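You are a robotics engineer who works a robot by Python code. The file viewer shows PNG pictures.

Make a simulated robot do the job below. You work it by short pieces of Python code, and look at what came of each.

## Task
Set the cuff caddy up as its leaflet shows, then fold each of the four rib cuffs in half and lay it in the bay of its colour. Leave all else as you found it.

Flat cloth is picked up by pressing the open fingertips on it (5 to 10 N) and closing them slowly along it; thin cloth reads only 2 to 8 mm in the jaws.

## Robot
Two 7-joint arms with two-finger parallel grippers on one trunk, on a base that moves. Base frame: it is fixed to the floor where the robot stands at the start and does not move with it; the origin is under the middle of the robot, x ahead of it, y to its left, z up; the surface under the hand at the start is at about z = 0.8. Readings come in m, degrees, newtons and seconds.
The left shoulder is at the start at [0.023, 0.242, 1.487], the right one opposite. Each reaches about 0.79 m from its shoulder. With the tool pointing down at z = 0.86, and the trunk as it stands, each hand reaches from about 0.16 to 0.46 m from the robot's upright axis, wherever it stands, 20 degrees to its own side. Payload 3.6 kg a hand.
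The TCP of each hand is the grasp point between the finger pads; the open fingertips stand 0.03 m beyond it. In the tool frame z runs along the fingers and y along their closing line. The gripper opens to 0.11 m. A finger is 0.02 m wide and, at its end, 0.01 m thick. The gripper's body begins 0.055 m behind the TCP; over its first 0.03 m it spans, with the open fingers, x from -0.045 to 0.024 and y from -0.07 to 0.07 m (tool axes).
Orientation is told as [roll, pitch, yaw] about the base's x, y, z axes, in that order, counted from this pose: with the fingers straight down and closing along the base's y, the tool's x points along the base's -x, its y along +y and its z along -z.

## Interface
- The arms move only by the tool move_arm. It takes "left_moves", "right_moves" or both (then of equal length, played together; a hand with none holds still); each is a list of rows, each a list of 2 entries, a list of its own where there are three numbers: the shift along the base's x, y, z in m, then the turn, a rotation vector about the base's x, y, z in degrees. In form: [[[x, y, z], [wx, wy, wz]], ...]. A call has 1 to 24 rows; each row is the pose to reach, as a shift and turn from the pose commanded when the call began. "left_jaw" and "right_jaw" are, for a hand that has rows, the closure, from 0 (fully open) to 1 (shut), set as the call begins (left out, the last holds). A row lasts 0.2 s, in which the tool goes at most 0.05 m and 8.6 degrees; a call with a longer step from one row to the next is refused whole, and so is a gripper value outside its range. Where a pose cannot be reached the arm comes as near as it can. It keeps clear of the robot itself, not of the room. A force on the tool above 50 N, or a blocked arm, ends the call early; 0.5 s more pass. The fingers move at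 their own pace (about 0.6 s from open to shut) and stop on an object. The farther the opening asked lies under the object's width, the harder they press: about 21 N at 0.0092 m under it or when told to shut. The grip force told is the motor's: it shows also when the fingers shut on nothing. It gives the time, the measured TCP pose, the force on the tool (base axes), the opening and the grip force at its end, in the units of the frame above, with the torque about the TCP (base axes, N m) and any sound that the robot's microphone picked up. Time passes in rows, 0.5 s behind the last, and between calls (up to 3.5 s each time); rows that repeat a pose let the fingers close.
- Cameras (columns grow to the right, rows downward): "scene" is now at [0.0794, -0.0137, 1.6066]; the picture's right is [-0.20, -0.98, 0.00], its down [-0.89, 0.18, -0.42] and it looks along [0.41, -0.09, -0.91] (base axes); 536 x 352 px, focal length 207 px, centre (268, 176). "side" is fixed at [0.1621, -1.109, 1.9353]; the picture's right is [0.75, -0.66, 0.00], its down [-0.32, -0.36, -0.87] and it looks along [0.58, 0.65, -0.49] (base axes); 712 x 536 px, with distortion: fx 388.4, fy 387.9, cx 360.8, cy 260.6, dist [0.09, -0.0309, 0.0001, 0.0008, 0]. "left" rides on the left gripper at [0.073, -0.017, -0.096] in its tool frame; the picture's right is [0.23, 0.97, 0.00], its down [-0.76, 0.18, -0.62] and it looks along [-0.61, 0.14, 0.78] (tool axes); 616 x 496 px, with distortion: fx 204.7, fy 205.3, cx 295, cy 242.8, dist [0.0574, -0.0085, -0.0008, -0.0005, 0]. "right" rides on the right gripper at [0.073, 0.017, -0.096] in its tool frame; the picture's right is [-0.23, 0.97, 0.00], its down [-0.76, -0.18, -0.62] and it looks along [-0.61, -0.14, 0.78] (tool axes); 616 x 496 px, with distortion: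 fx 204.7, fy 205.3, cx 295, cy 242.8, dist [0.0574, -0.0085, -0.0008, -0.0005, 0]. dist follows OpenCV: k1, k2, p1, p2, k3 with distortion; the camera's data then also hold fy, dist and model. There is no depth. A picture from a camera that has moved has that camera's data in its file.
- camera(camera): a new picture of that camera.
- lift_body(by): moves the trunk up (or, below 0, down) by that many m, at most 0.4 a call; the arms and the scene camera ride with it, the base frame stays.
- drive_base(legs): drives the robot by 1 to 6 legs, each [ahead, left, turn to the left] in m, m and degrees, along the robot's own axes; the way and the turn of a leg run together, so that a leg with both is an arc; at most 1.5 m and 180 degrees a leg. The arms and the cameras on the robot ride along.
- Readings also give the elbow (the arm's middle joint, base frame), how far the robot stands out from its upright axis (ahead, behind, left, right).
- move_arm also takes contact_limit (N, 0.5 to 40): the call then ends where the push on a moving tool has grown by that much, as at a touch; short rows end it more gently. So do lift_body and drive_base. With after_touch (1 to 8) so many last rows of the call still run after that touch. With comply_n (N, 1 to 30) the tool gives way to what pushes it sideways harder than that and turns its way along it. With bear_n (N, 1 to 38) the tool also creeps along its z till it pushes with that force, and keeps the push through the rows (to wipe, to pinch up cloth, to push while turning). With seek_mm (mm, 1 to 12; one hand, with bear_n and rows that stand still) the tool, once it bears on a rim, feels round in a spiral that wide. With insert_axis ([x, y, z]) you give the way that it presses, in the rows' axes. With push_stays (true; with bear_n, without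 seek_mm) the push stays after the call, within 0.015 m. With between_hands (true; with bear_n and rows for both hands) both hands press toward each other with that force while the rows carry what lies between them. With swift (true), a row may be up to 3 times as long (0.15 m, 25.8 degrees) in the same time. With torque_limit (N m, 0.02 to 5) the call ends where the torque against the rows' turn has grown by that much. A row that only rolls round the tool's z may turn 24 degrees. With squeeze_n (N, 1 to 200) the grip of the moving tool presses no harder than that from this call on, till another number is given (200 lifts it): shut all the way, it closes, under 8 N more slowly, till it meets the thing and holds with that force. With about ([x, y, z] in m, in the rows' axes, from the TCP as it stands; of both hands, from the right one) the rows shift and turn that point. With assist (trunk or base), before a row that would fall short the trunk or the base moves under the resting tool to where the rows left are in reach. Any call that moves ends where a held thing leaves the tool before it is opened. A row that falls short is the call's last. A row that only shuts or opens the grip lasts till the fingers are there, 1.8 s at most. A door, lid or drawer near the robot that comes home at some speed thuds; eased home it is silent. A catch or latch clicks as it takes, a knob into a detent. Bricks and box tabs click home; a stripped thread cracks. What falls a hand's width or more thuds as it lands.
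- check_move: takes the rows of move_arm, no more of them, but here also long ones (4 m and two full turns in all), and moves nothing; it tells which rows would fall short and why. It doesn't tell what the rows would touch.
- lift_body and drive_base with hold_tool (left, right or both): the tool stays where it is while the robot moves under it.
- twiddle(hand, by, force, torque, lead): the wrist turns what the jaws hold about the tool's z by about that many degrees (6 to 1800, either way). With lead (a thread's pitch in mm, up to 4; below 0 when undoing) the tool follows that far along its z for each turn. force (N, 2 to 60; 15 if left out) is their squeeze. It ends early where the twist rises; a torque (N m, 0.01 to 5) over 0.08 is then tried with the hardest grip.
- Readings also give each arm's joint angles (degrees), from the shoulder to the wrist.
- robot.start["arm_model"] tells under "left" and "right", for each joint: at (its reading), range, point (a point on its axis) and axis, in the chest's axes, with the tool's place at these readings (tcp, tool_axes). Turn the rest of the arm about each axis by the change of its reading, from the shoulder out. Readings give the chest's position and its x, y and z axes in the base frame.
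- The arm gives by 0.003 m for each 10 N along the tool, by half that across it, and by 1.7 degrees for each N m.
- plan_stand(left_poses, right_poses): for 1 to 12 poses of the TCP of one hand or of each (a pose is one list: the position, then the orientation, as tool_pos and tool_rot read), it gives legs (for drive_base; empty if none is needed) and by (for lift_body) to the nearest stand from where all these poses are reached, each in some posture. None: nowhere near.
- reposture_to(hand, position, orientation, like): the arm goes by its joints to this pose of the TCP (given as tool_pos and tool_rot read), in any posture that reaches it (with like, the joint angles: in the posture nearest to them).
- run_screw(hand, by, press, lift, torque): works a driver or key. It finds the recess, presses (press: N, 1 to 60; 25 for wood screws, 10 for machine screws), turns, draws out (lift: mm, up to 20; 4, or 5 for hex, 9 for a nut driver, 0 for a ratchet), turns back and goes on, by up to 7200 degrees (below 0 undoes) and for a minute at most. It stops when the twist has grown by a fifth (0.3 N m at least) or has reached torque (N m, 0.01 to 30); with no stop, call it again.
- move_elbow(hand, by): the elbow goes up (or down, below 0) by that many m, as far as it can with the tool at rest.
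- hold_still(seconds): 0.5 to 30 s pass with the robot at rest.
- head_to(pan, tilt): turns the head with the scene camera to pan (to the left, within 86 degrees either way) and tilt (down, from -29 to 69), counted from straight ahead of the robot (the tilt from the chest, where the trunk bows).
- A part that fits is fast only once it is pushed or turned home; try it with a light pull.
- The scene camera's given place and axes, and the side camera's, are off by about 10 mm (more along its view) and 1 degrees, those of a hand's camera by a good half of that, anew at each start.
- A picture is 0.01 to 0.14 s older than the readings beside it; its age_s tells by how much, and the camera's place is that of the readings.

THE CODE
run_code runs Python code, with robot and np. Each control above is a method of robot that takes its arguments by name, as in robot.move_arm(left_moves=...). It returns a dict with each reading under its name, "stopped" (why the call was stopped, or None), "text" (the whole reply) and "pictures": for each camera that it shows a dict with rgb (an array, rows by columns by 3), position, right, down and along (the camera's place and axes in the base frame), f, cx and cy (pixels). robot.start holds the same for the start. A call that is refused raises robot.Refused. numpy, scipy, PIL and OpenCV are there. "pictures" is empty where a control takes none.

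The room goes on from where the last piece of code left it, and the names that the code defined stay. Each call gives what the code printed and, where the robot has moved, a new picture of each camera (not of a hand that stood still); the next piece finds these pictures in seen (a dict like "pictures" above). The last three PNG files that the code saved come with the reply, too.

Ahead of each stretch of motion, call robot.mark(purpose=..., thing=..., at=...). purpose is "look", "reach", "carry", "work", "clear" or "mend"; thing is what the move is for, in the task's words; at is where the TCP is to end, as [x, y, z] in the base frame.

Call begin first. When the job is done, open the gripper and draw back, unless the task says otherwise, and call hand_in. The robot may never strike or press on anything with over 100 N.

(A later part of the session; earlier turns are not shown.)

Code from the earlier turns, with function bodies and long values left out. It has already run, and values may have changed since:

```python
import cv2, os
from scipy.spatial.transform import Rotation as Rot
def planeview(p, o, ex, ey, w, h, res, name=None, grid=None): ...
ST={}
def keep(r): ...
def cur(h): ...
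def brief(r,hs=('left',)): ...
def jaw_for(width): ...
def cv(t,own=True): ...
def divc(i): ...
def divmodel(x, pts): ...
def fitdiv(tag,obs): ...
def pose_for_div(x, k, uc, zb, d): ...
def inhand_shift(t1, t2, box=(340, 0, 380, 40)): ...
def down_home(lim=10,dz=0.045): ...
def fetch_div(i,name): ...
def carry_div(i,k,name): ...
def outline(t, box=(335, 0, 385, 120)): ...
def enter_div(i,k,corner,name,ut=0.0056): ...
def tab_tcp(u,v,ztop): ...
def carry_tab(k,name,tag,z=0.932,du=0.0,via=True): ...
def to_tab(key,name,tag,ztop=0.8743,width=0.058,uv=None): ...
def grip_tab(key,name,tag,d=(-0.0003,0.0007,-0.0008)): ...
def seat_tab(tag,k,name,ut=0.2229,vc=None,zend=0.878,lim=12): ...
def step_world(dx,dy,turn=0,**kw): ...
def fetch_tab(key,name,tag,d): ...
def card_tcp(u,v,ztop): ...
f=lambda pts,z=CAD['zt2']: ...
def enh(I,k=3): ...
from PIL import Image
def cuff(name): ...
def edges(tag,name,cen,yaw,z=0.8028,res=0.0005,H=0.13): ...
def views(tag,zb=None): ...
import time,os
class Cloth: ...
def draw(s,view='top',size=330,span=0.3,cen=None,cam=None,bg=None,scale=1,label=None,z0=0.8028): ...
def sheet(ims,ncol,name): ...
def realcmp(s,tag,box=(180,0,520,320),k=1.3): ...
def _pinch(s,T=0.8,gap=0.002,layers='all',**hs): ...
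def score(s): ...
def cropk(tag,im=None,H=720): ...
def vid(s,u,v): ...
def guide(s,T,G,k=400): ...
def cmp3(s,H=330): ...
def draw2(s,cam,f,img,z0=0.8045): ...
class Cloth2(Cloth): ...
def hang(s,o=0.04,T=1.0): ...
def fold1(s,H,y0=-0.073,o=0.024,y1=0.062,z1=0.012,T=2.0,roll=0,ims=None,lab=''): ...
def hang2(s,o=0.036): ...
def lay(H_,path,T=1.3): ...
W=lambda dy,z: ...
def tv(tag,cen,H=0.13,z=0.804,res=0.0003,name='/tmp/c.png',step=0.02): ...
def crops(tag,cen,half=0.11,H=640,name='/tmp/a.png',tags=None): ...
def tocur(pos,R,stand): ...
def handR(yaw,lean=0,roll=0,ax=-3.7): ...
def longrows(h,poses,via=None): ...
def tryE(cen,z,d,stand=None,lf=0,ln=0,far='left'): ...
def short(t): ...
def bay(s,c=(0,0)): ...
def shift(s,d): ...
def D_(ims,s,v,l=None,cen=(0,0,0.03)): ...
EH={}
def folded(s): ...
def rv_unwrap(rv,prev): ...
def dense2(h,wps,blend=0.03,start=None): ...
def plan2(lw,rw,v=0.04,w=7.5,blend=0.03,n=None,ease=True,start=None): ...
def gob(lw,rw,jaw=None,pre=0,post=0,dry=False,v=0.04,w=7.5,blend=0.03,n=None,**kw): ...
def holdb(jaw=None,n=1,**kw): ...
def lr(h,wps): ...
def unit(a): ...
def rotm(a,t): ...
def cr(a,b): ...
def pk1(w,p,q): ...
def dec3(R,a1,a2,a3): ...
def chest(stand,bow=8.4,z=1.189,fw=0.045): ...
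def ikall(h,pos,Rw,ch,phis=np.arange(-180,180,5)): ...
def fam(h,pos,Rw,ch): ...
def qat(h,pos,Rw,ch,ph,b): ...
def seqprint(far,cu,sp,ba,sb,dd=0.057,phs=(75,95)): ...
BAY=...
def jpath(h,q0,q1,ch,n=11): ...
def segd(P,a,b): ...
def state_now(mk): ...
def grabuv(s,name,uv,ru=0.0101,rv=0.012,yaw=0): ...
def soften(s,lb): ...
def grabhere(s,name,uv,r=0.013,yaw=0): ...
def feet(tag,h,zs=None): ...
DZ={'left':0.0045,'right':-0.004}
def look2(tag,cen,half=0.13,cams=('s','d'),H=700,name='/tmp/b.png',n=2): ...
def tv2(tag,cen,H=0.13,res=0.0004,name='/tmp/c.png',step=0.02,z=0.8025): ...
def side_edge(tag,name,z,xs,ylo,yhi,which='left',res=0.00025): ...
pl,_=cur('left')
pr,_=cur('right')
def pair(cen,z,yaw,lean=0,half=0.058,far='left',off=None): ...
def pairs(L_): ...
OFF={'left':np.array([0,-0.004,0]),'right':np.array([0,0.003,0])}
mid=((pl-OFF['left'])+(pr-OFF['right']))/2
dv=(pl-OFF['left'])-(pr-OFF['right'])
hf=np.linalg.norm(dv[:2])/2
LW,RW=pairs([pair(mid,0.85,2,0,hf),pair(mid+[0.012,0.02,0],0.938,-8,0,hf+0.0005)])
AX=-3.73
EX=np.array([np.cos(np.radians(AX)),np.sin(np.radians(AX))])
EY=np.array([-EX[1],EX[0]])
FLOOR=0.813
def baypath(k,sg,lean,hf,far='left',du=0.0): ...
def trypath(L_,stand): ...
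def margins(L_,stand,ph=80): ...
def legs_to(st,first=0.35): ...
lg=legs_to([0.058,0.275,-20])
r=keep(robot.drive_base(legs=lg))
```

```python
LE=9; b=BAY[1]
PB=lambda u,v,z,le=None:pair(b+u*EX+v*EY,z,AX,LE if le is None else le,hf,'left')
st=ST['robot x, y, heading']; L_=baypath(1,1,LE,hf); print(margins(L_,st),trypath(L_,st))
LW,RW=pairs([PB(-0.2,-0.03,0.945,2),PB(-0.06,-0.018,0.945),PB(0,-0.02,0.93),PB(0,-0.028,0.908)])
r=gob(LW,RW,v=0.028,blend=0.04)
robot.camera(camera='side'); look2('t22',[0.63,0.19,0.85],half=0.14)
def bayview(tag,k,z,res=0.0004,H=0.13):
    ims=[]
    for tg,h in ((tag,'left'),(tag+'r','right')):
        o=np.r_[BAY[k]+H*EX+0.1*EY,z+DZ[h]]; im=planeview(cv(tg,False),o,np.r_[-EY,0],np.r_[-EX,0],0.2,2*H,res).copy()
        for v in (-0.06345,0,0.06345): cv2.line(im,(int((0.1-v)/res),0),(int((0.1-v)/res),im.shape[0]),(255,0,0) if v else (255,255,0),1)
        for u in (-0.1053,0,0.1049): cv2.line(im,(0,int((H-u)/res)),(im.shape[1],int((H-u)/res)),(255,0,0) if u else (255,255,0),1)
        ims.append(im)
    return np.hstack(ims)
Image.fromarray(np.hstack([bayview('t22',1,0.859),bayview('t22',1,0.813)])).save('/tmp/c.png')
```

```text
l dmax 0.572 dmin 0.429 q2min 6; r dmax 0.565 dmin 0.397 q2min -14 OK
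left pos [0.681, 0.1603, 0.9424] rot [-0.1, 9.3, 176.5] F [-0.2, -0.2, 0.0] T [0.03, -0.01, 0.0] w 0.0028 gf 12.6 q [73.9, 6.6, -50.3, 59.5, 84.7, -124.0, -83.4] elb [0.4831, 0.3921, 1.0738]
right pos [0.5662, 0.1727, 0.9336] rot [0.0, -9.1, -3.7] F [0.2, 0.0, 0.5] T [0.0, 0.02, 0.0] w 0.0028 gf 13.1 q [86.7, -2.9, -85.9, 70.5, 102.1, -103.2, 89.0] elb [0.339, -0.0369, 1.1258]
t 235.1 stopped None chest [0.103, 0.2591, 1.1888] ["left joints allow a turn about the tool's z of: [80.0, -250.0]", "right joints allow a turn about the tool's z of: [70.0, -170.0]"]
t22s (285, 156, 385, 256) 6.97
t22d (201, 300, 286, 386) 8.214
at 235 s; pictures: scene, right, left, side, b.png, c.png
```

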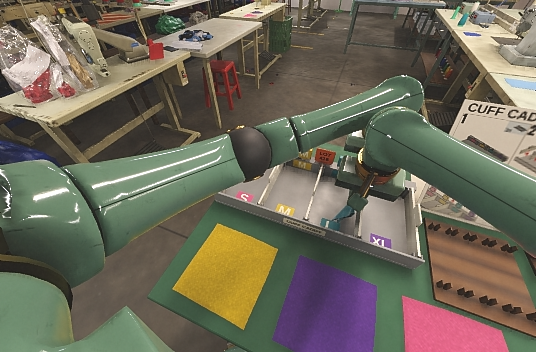

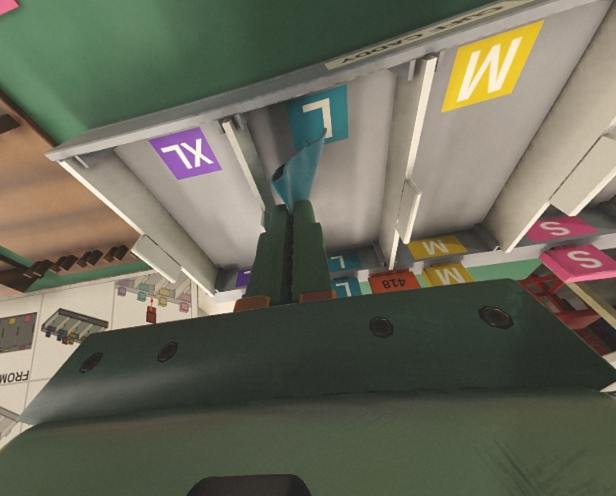

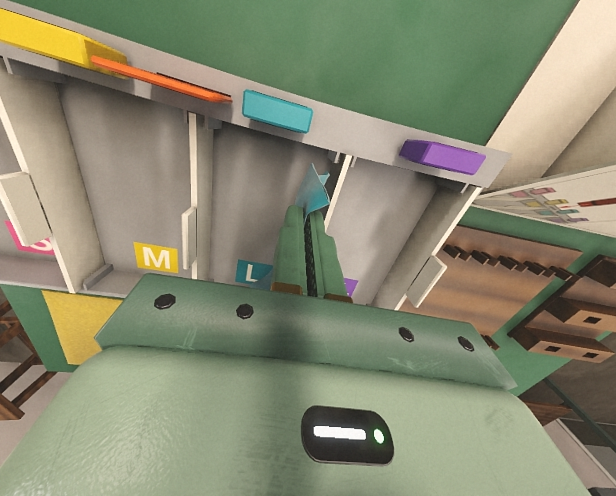

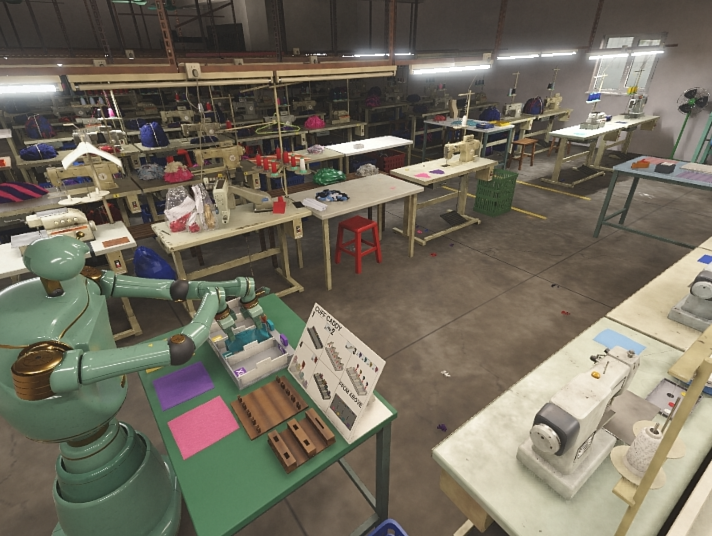

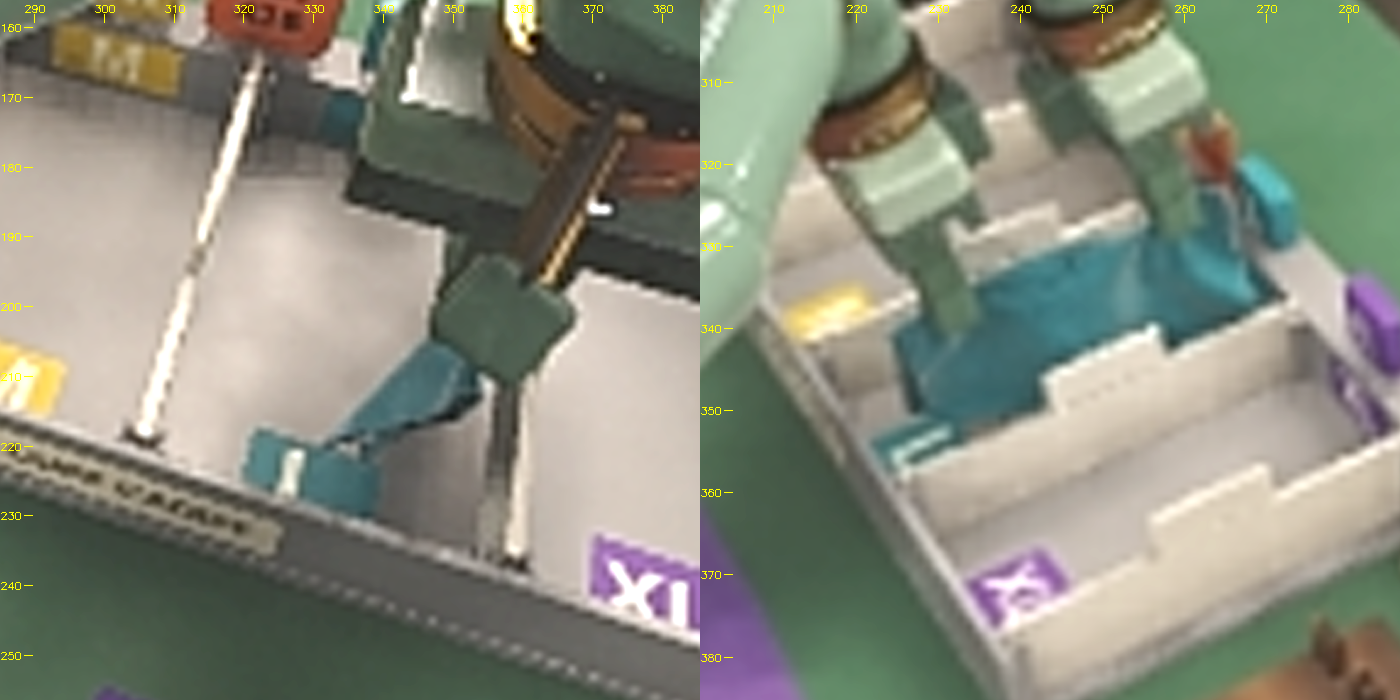

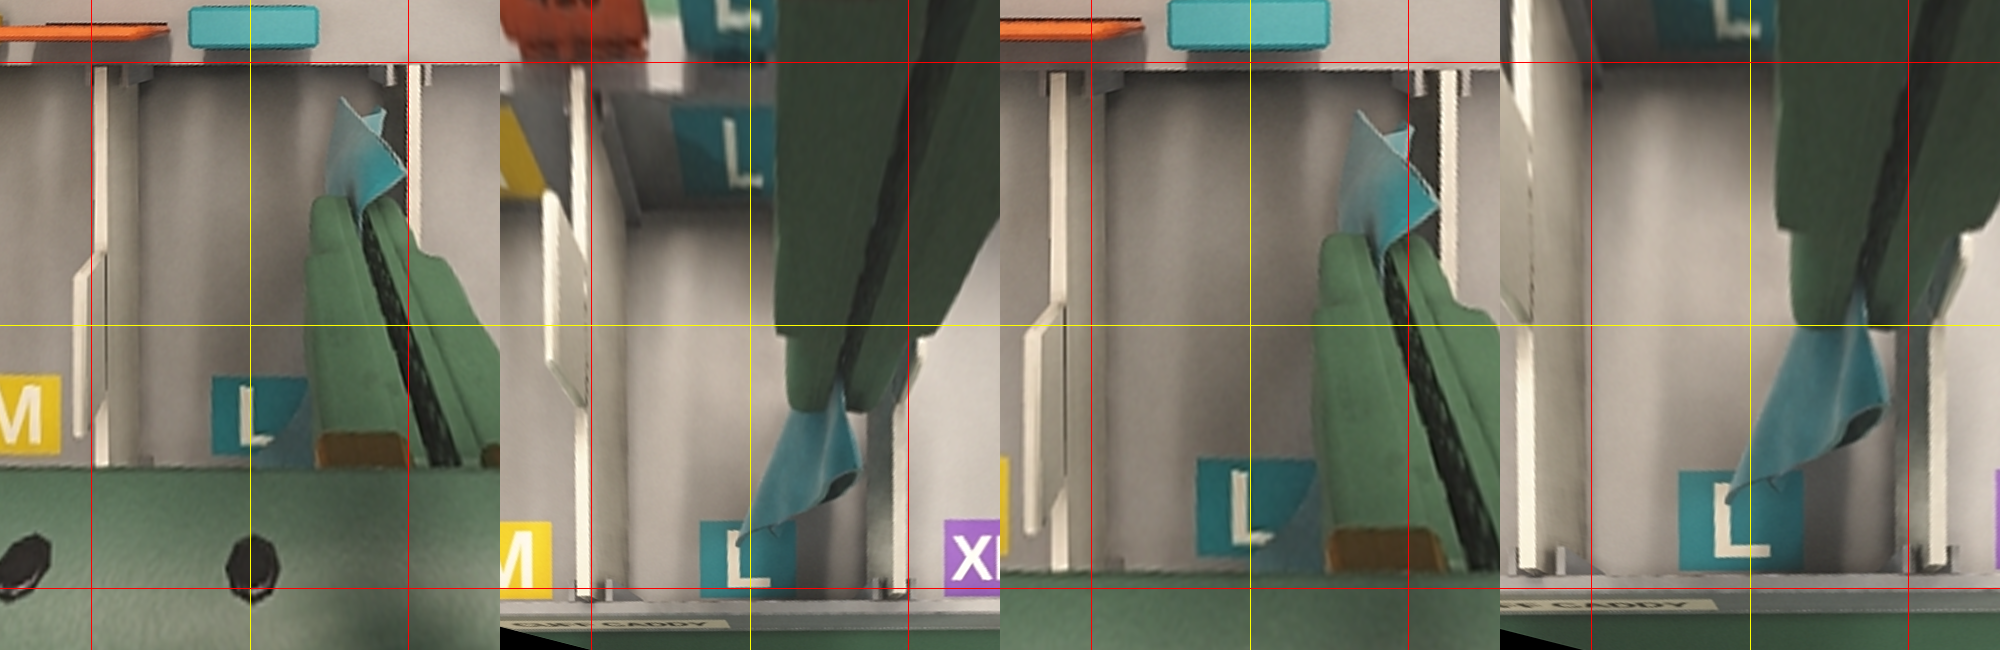

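```python
def simlay(k,lean,sg,curl=1,dz=0,lean2=None,path=None,ims=None):
    s=EH[k].copy(); d=0.056; P=s.hands['L'][0]; z0=P[2]
    s.V[(s.uv[:,0]<-0.06)&(np.abs(s.uv[:,1])>0.03),1]+=0.15*curl
    s.move(0.5,L=[([d,0,z0+dz/2],[0,-lean,0])],R=[([-d,0,z0-dz/2],[0,-lean,0])]); s.drag=6; s.run(0.5); s.drag=1.5
    shift(s,np.array([0,-sg*0.03,0.095-z0])); bay(s); D_(ims,s,'top','%s lean %d sg %d dz %.3f'%(k,lean,sg,dz),cen=(0,0,0))
    p=path or [(-0.048,0.078),(0.008,0.022),(0.018,0.009)]; l2=lean if lean2 is None else lean2
    s.move(1.4,L=[([d,sg*y,z+dz/2*(j<len(p)-1)],[0,-l2,0]) for j,(y,z) in enumerate(p)],R=[([-d,sg*y,z-dz/2*(j<len(p)-1)],[0,-l2,0]) for j,(y,z) in enumerate(p)]); D_(ims,s,'top',cen=(0,0,0))
    s.release('L','R',o=0.014); s.away('L','R',T=0.4,d=(0,sg*0.008,0.05)); s.run(0.2); D_(ims,s,'top',score(s),cen=(0,0,0)); return s
t=time.time(); ims=[]
for k in 'DA':
    for lean,sg,dz in ((9,1,0),(9,-1,0),(9,1,0.012),(4,1,0)): simlay(k,lean,sg,dz=dz,ims=ims)
sheet(ims,6,'/tmp/a.png'); print(time.time()-t)
for le in (0,3,5):
    for sg in (1,-1):
        L_=baypath(1,sg,le,hf)[3:]; print(le,sg,margins(L_,st),trypath(L_,st))
```

```text
47.750425577163696
0 1 l dmax 0.601 dmin 0.583 q2min -5; r dmax 0.595 dmin 0.559 q2min -99 OK
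0 -1 l dmax 0.599 dmin 0.558 q2min -0; r dmax 0.593 dmin 0.582 q2min -99 OK
3 1 l dmax 0.591 dmin 0.573 q2min 1; r dmax 0.585 dmin 0.548 q2min -20 OK
3 -1 l dmax 0.589 dmin 0.548 q2min 4; r dmax 0.583 dmin 0.572 q2min -23 OK
5 1 l dmax 0.585 dmin 0.566 q2min 3; r dmax 0.578 dmin 0.541 q2min -18 OK
5 -1 l dmax 0.583 dmin 0.541 q2min 7; r dmax 0.576 dmin 0.565 q2min -21 OK
at 235 s; pictures: scene, side, a.png
```

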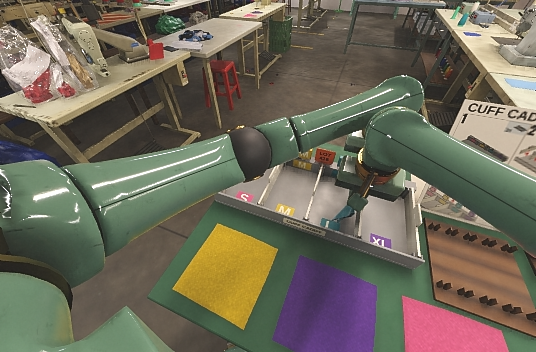

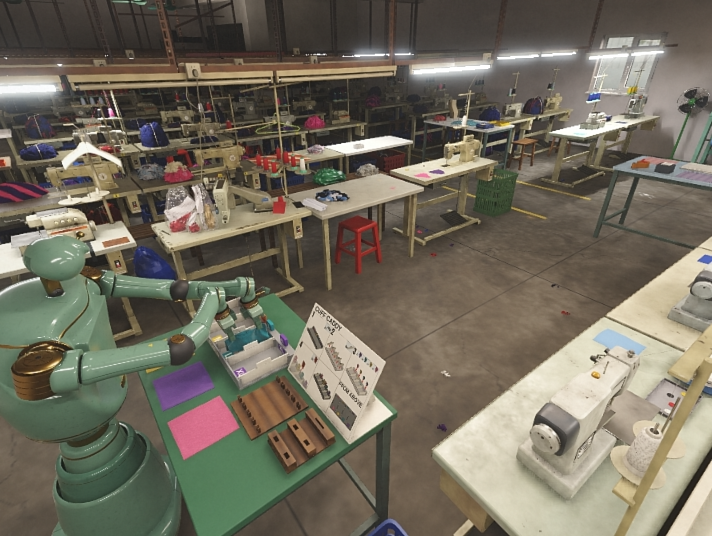

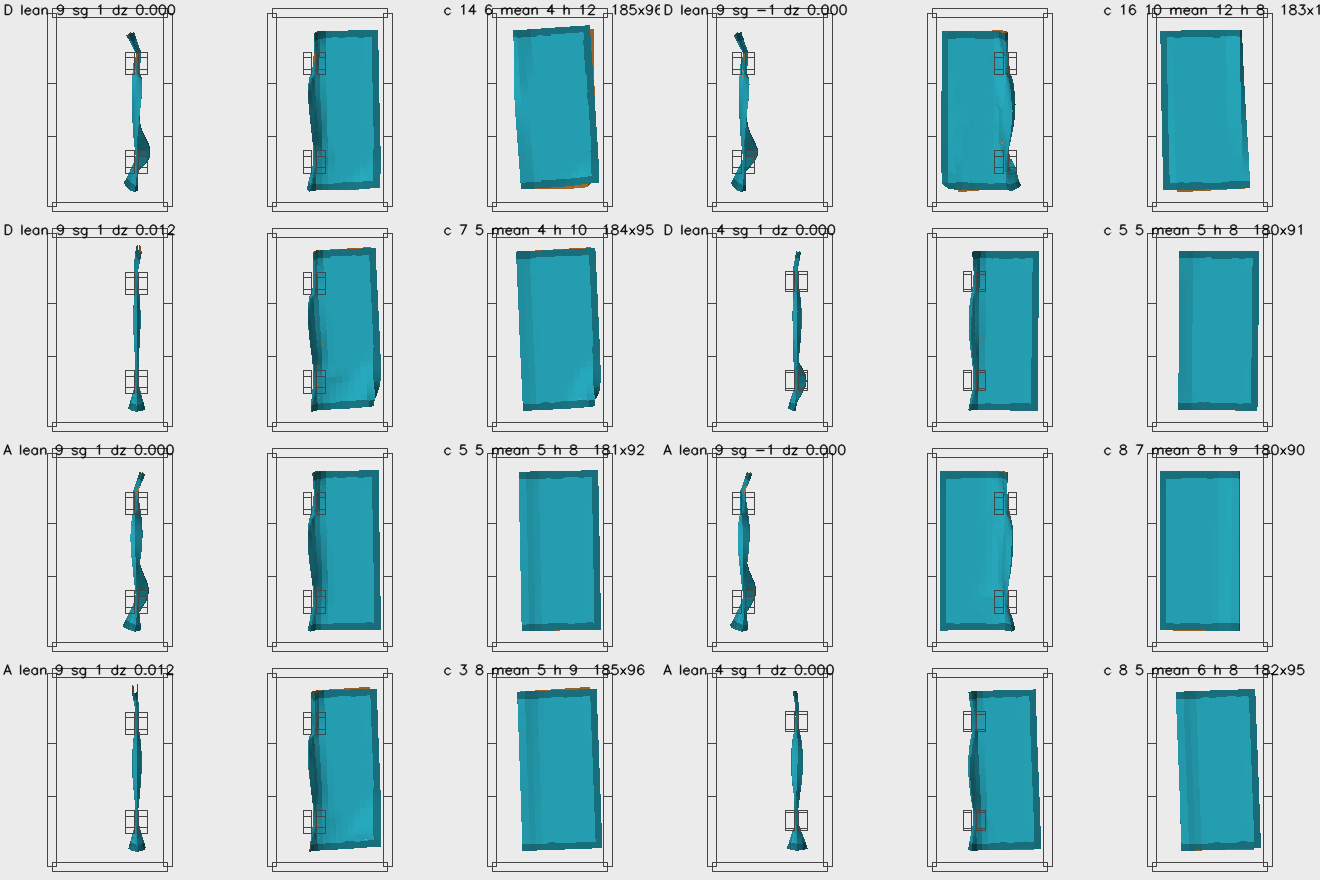

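```python
LE=2.5
LW,RW=pairs([PB(-0.003,-0.046,0.897)])
r=gob(LW,RW,v=0.008,w=2.5)
robot.camera(camera='side'); look2('t23',[0.63,0.19,0.85],half=0.14)
Image.fromarray(np.hstack([bayview('t23',1,0.859),bayview('t23',1,0.82)])).save('/tmp/c.png')
```

```text
left pos [0.6802, 0.1421, 0.9318] rot [-0.1, 2.6, 176.2] F [-0.4, -0.5, -0.1] T [0.07, -0.04, 0.01] w 0.0028 gf 12.3 q [77.9, -0.1, -49.2, 43.2, 85.3, -120.9, -90.8] elb [0.4771, 0.3561, 1.0948]
right pos [0.5656, 0.1542, 0.9225] rot [0.1, -2.5, -3.6] F [0.7, -0.1, 0.6] T [0.0, 0.09, -0.01] w 0.0028 gf 13.1 q [85.9, -3.1, -85.0, 64.2, 108.3, -106.5, 84.2] elb [0.3381, -0.036, 1.1221]
t 236.4 stopped None chest [0.1029, 0.2591, 1.1888] ["left joints allow a turn about the tool's z of: [80.0, 0.0]", "right joints allow a turn about the tool's z of: [0.0, -260.0]"]
t23s (285, 156, 386, 256) 6.968
t23d (201, 300, 286, 386) 8.214
at 237 s; pictures: scene, right, left, side, b.png, c.png
```

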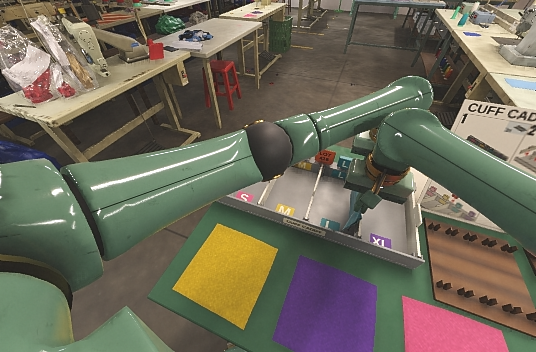

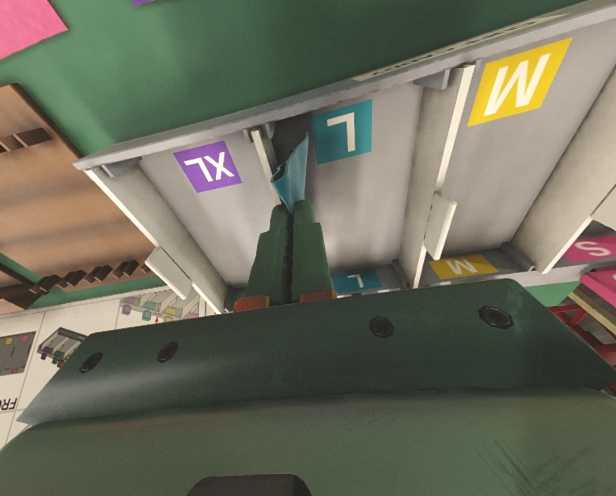

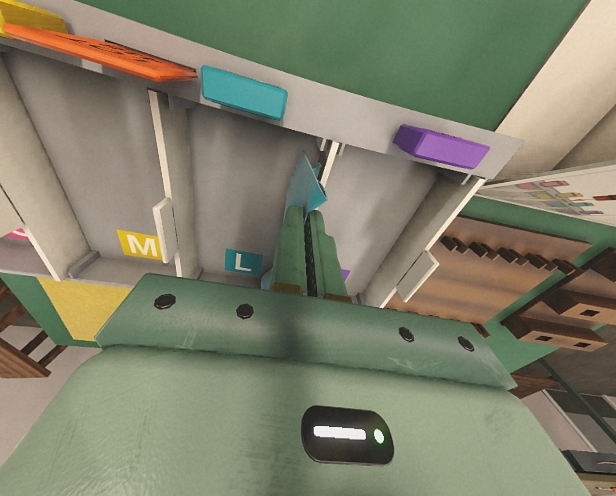

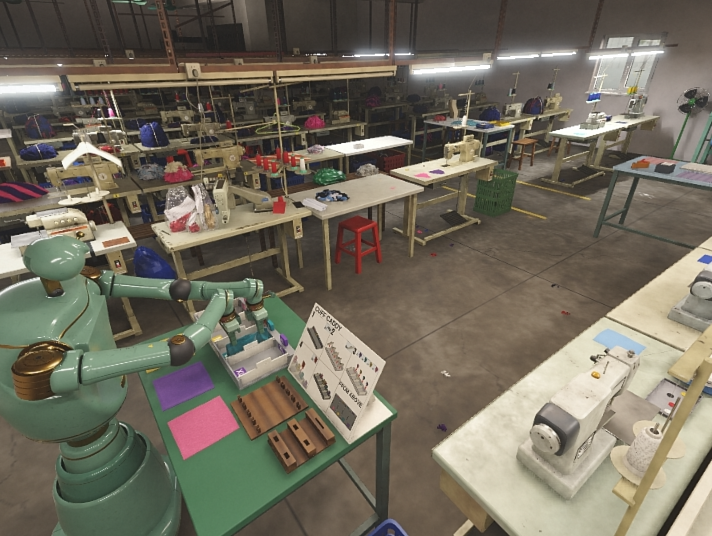

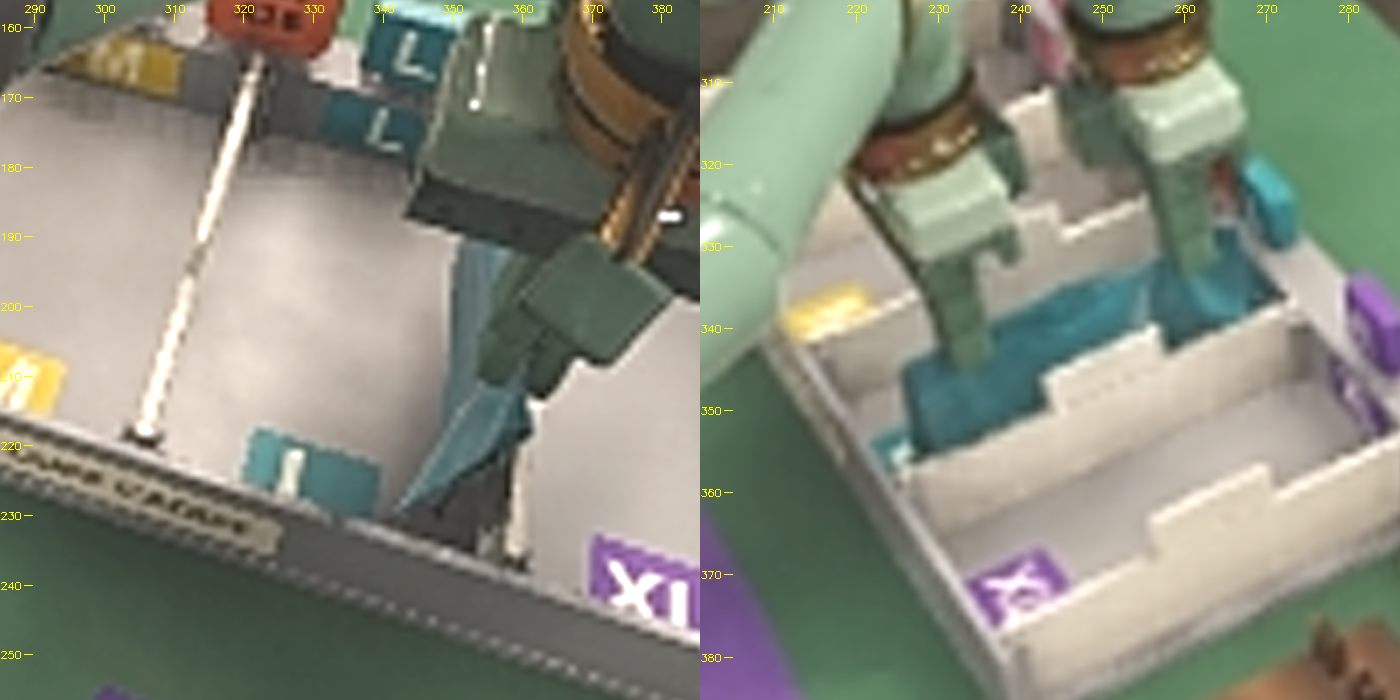

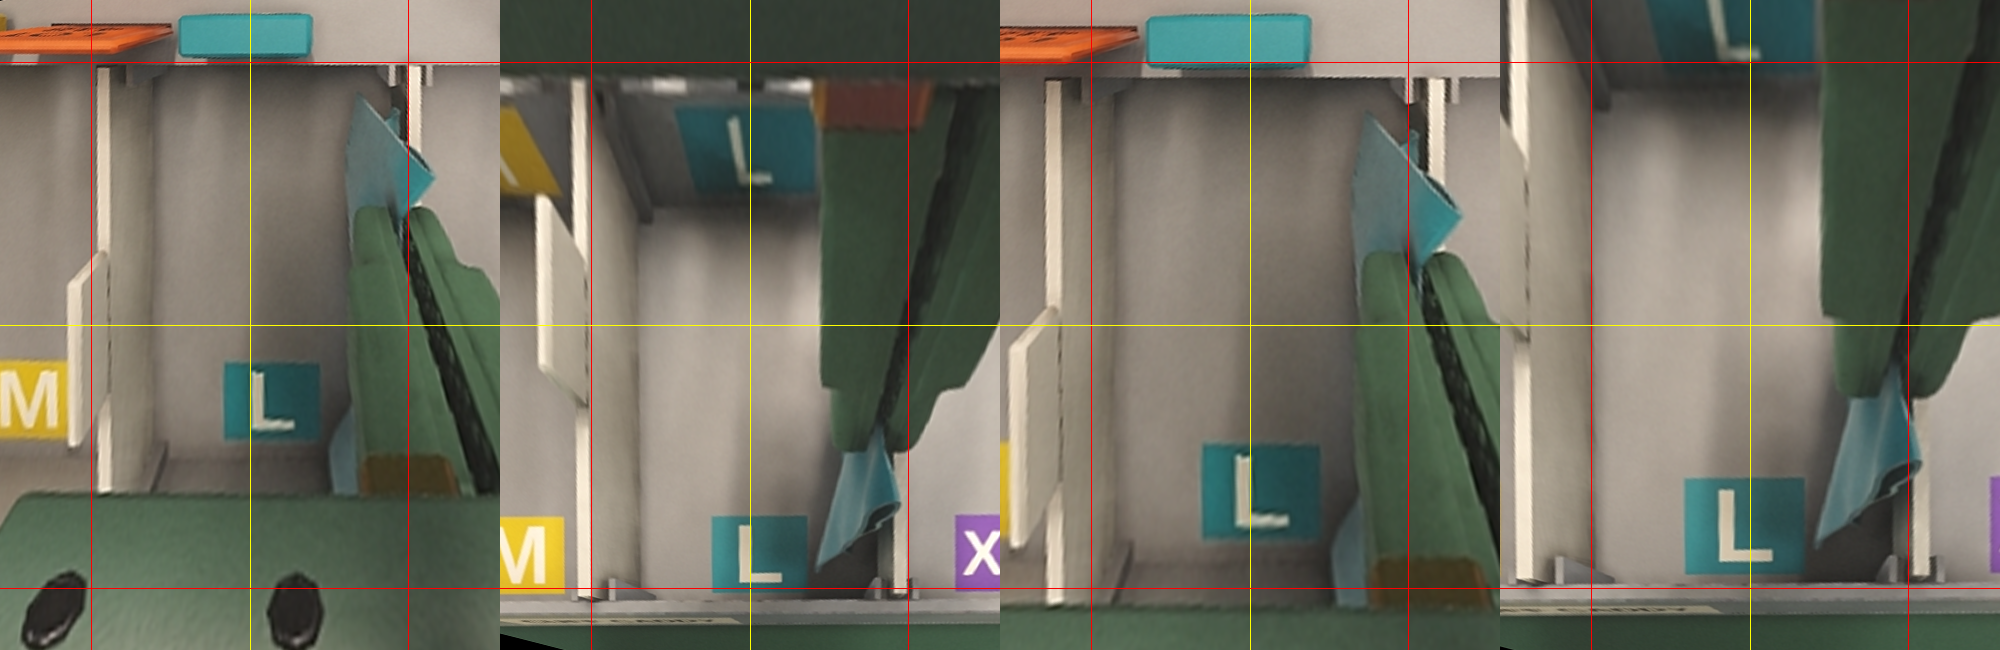

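```python
LW,RW=pairs([PB(-0.003,-0.044,0.891),PB(-0.003,-0.034,0.885),PB(-0.003,-0.010,0.862),PB(-0.003,0.014,0.836),PB(-0.003,0.022,0.823)])
r=gob(LW,RW,v=0.012,blend=0.01)
look2('t24',[0.63,0.19,0.83],half=0.14)
Image.fromarray(bayview('t24',1,0.816,res=0.0003)).save('/tmp/c.png')
```

```text
left pos [0.6855, 0.2105, 0.8573] rot [0.0, 2.6, 176.3] F [-0.1, -0.2, 0.4] T [0.03, 0.0, 0.01] w 0.0028 gf 13.0 q [70.7, 13.3, -59.1, 54.3, 88.0, -109.5, -95.4] elb [0.4841, 0.428, 1.0559]
right pos [0.5694, 0.2221, 0.8488] rot [0.1, -2.6, -3.6] F [0.5, -0.3, 0.2] T [0.03, 0.05, 0.01] w 0.0028 gf 13.8 q [78.1, -17.8, -87.8, 44.5, 97.7, -96.4, 76.3] elb [0.3341, 0.0481, 1.0879]
t 239.2 stopped None chest [0.103, 0.2592, 1.1889] ["left joints allow a turn about the tool's z of: [70.0, -40.0]", "right joints allow a turn about the tool's z of: [100.0, -240.0]"]
t24s (283, 160, 383, 260) 7.041
t24d (202, 304, 287, 389) 8.261
at 239 s; pictures: scene, right, left, side, b.png, c.png
```

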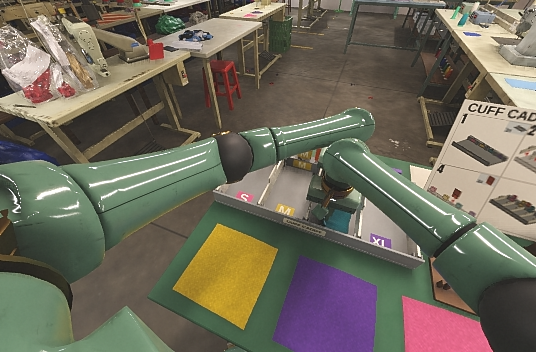

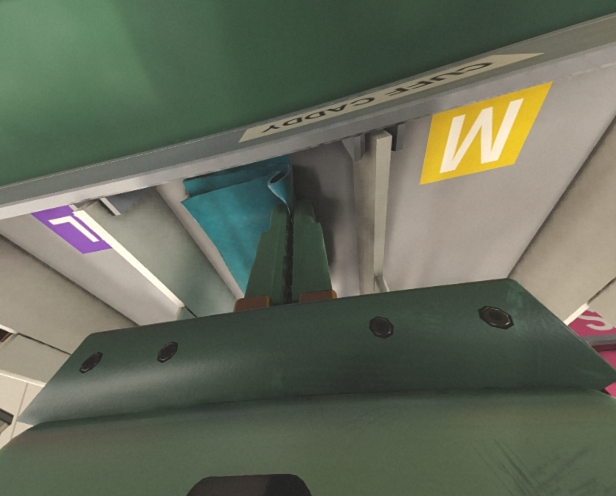

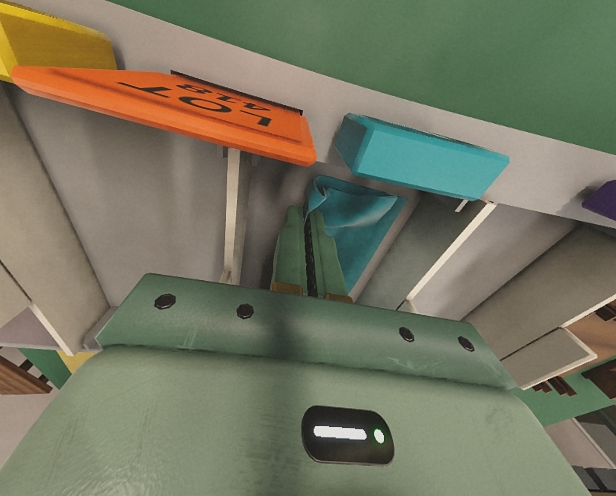

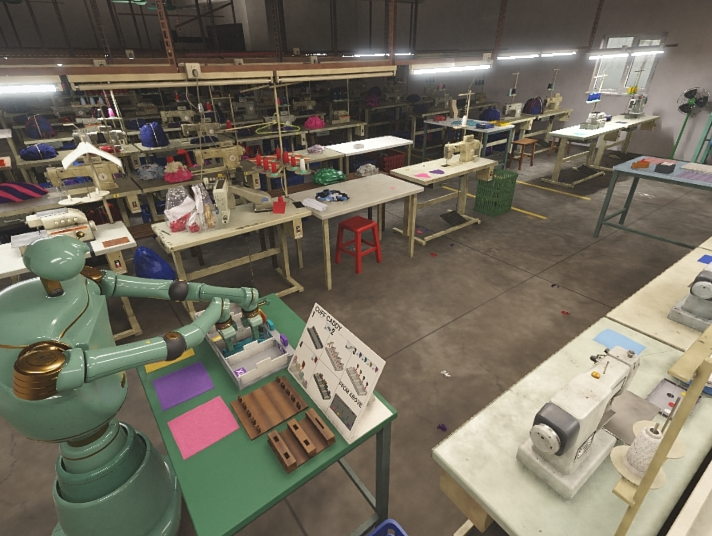

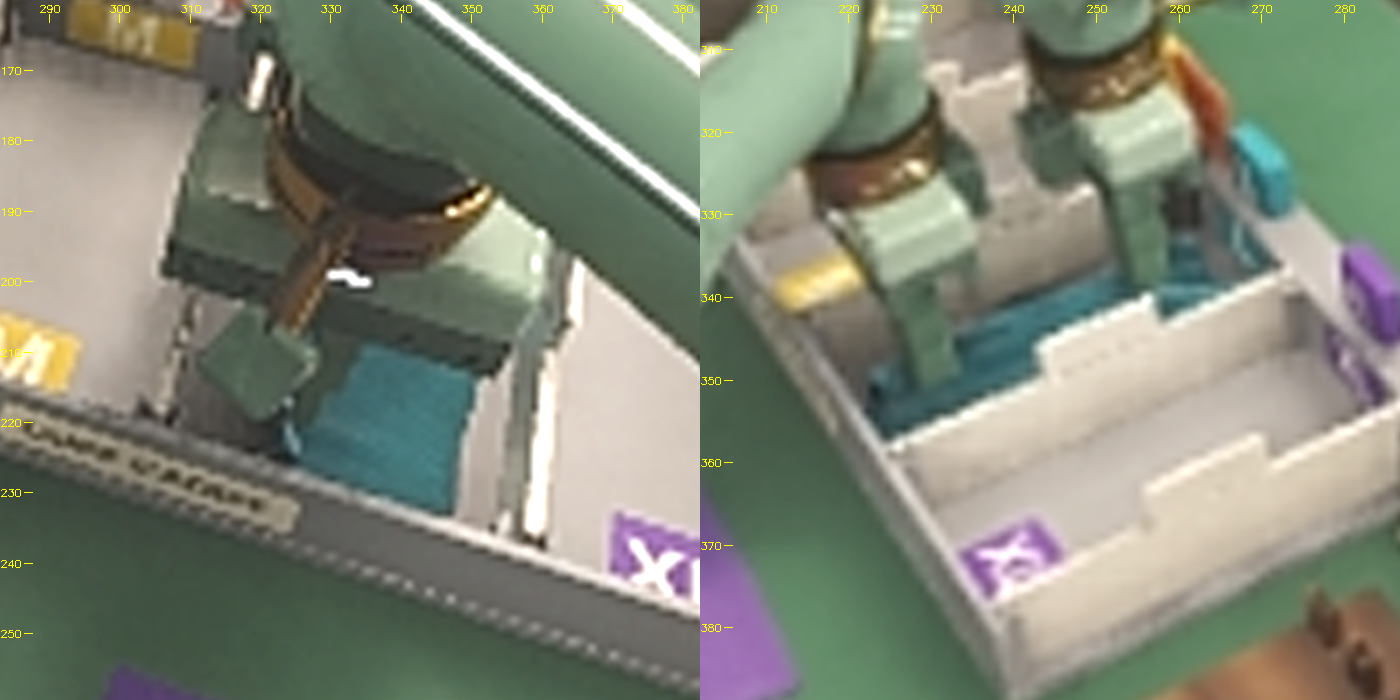

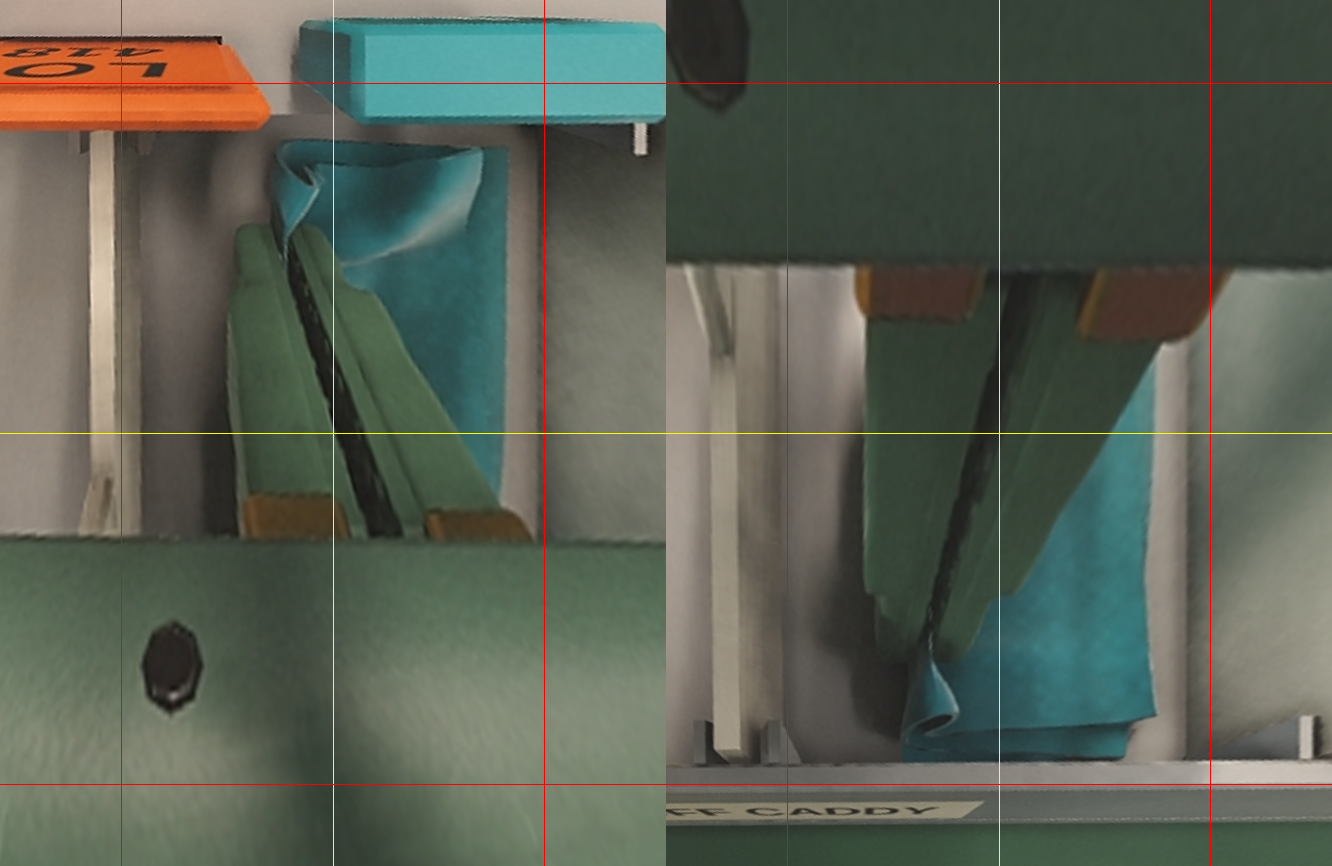

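```python
robot.mark(purpose='clear',thing='teal rib cuff',at=[0.63,0.215,0.95])
LW,RW=pairs([PB(-0.003,0.031,0.824),PB(-0.003,0.033,0.838),PB(-0.003,0.033,0.865),PB(-0.012,0.02,0.912,5)])
r=gob(LW,RW,jaw=jaw_for(0.013),pre=2,v=0.013,blend=0.006)
look2('t25',[0.63,0.19,0.83],half=0.14)
Image.fromarray(bayview('t25',1,0.816,res=0.0003)).save('/tmp/c.png')
```

```text
left pos [0.675, 0.2089, 0.9464] rot [0.1, 5.1, 176.2] F [0.3, -0.2, -0.2] T [0.02, 0.03, -0.01] w 0.013 gf 0.1 q [80.2, 19.6, -66.5, 68.2, 103.2, -118.5, -81.0] elb [0.505, 0.4539, 1.1031]
right pos [0.5599, 0.2211, 0.9383] rot [0.0, -4.6, -3.9] F [0.4, 0.2, -0.1] T [-0.02, 0.06, -0.01] w 0.0127 gf 0.0 q [86.5, -11.9, -84.3, 61.2, 106.6, -107.9, 90.7] elb [0.345, 0.0121, 1.1278]
t 242.5 stopped None chest [0.103, 0.2593, 1.1888] ["left joints allow a turn about the tool's z of: [90.0, -260.0]", "right joints allow a turn about the tool's z of: [100.0, -260.0]"]
t25s (284, 160, 383, 260) 7.038
t25d (202, 304, 287, 389) 8.261
at 242 s; pictures: scene, right, left, side, b.png, c.png
```

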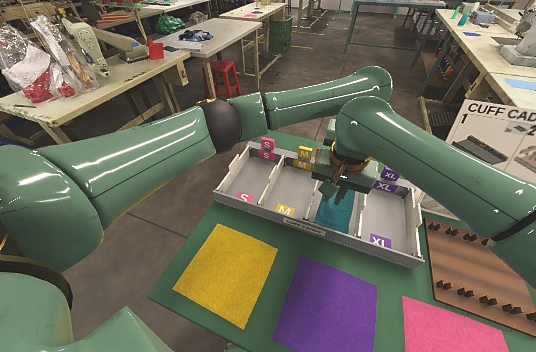

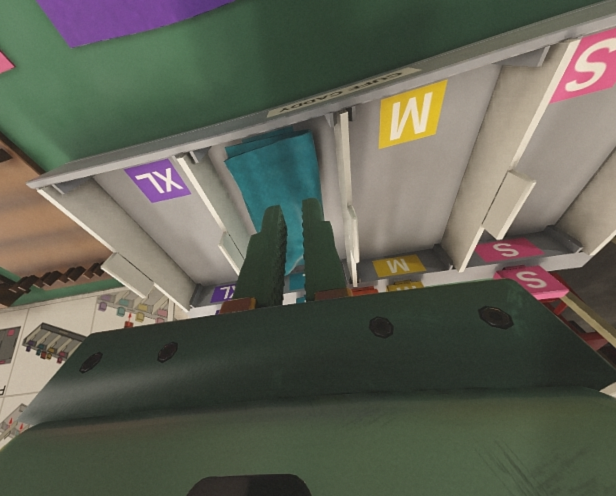

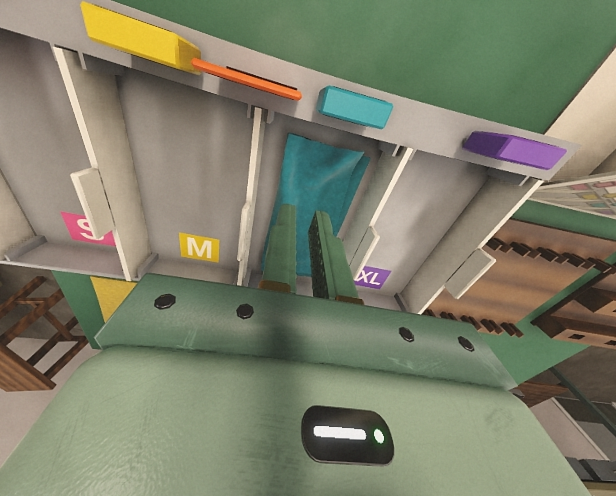

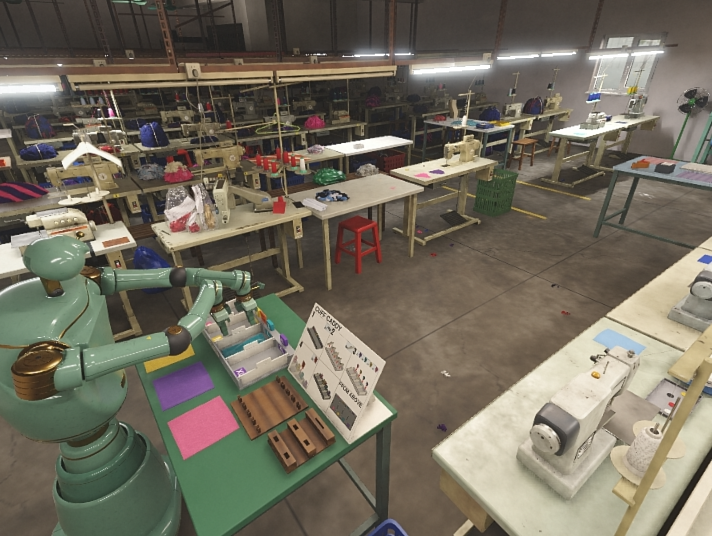

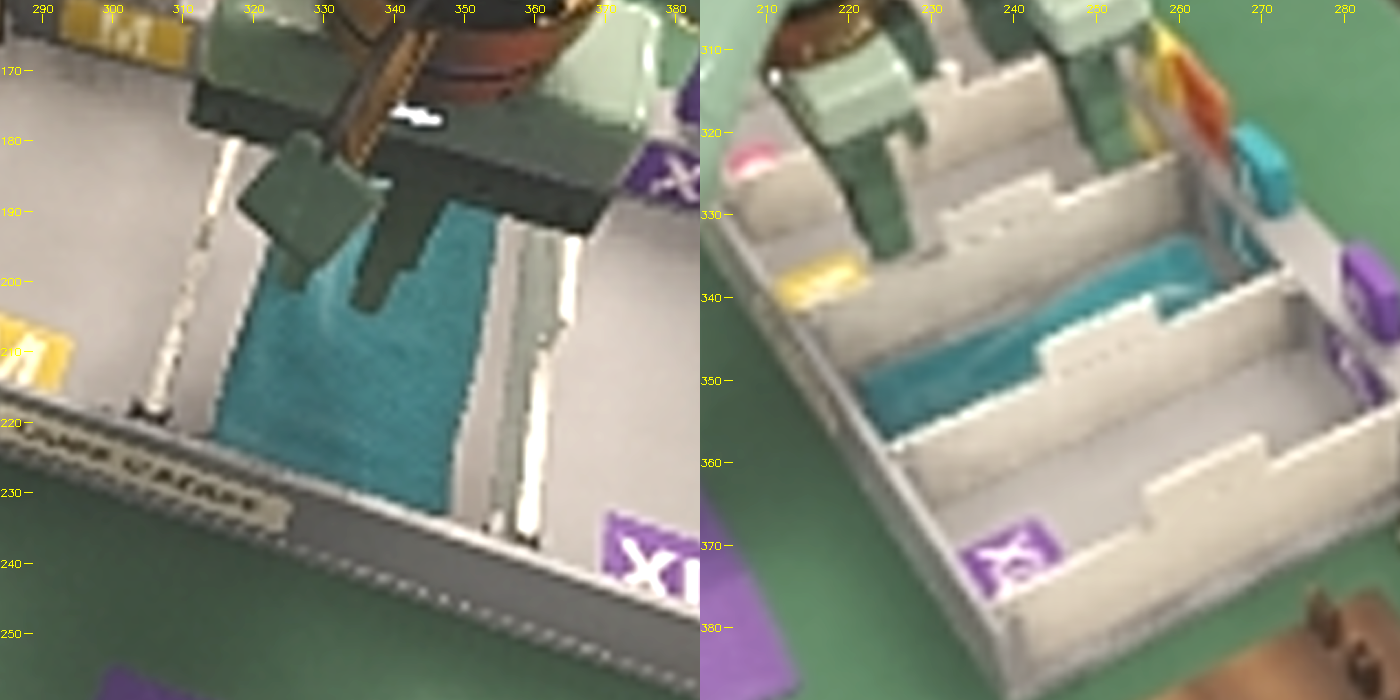

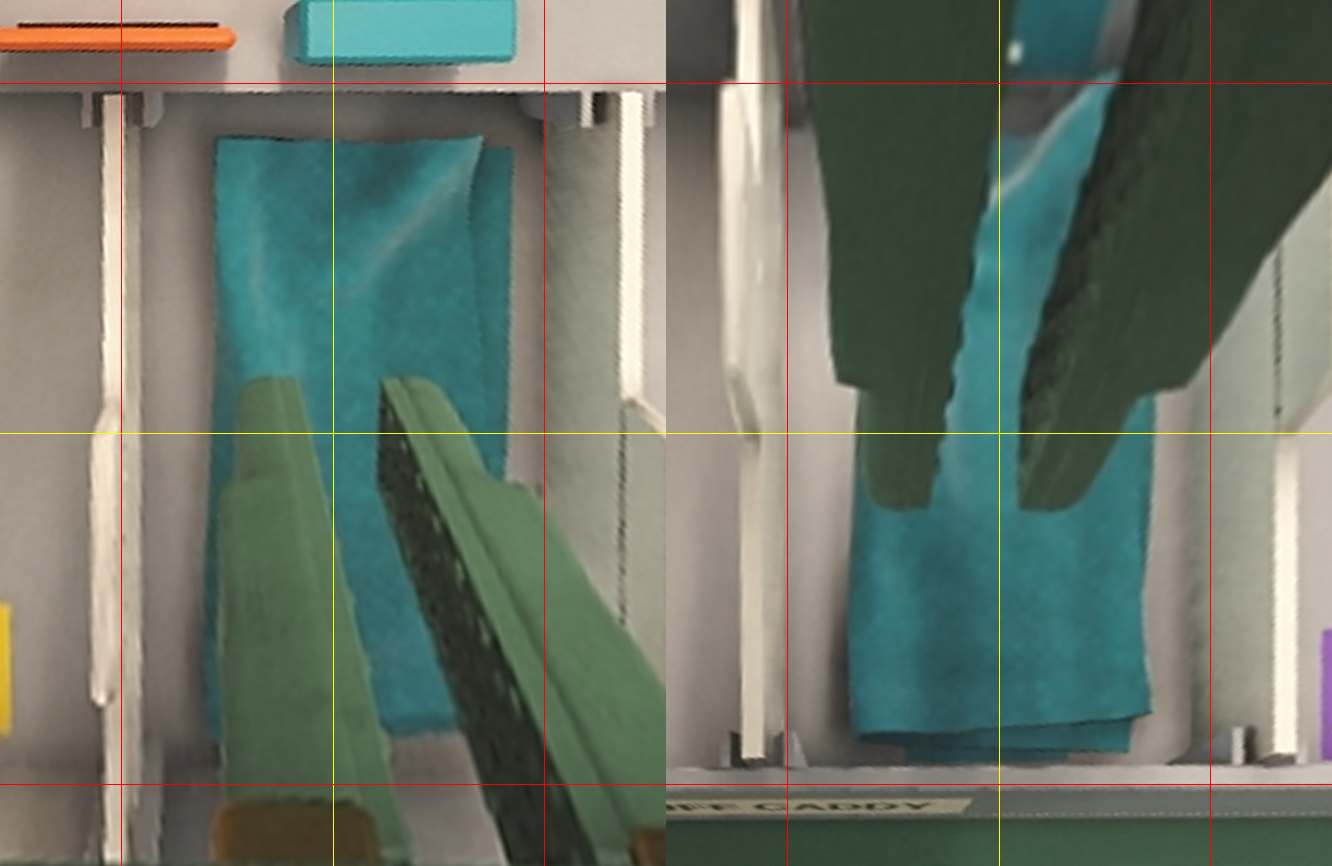

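```python
HF=0.058
cp,ywp=cuff('purple'); print(cp,ywp)
OFF={'left':np.array([0,-0.003,0]),'right':np.array([-0.002,0.003,0])}
L_=[pair(b-0.10*EX+0.005*EY,0.915,AX,3,HF),pair(cp+[0.03,0.003,0],0.895,ywp,0,HF),pair(cp,0.845,ywp,0,HF)]
print(trypath(L_+[pair(cp,0.80,ywp,0,HF),pair(cp+[0.015,0,0],0.94,ywp,0,HF)],ST['robot x, y, heading']))
robot.mark(purpose='reach',thing='purple rib cuff (both ends of its fold line)',at=[float(cp[0]),float(cp[1]),0.833])
LW,RW=pairs(L_); r=gob(LW,RW,jaw=jaw_for(0.04),v=0.04,blend=0.04)
look2('p0',[cp[0],cp[1],0.81]); tv2('p0',cp)
```

```text
[0.3648 0.177  0.8028] -5.308660170497619
r r2, 3, 5 the robot's body 0.007/0.0
Traceback (most recent call last):
  File "code139", line 7, in <module>
    LW,RW=pairs(L_); r=gob(LW,RW,jaw=jaw_for(0.04),v=0.04,blend=0.04)
                       ~~~^^^^^^^^^^^^^^^^^^^^^^^^^^^^^^^^^^^^^^^^^^^
  File "code108", line 34, in gob
    if 'every row is in reach' not in t: raise Exception(t)
                                         ^^^^^^^^^^^^^^^^^^
Exception: right hand would fall short: row 7, 8 (row 7: the arm would meet the robot's body; short by 0.006 m and 0.0 degrees; the last pose is in reach with the trunk moved by 0.05 m; with assist the robot looks for a place from which the rows are in reach)
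at 242 s; pictures: scene, side
```

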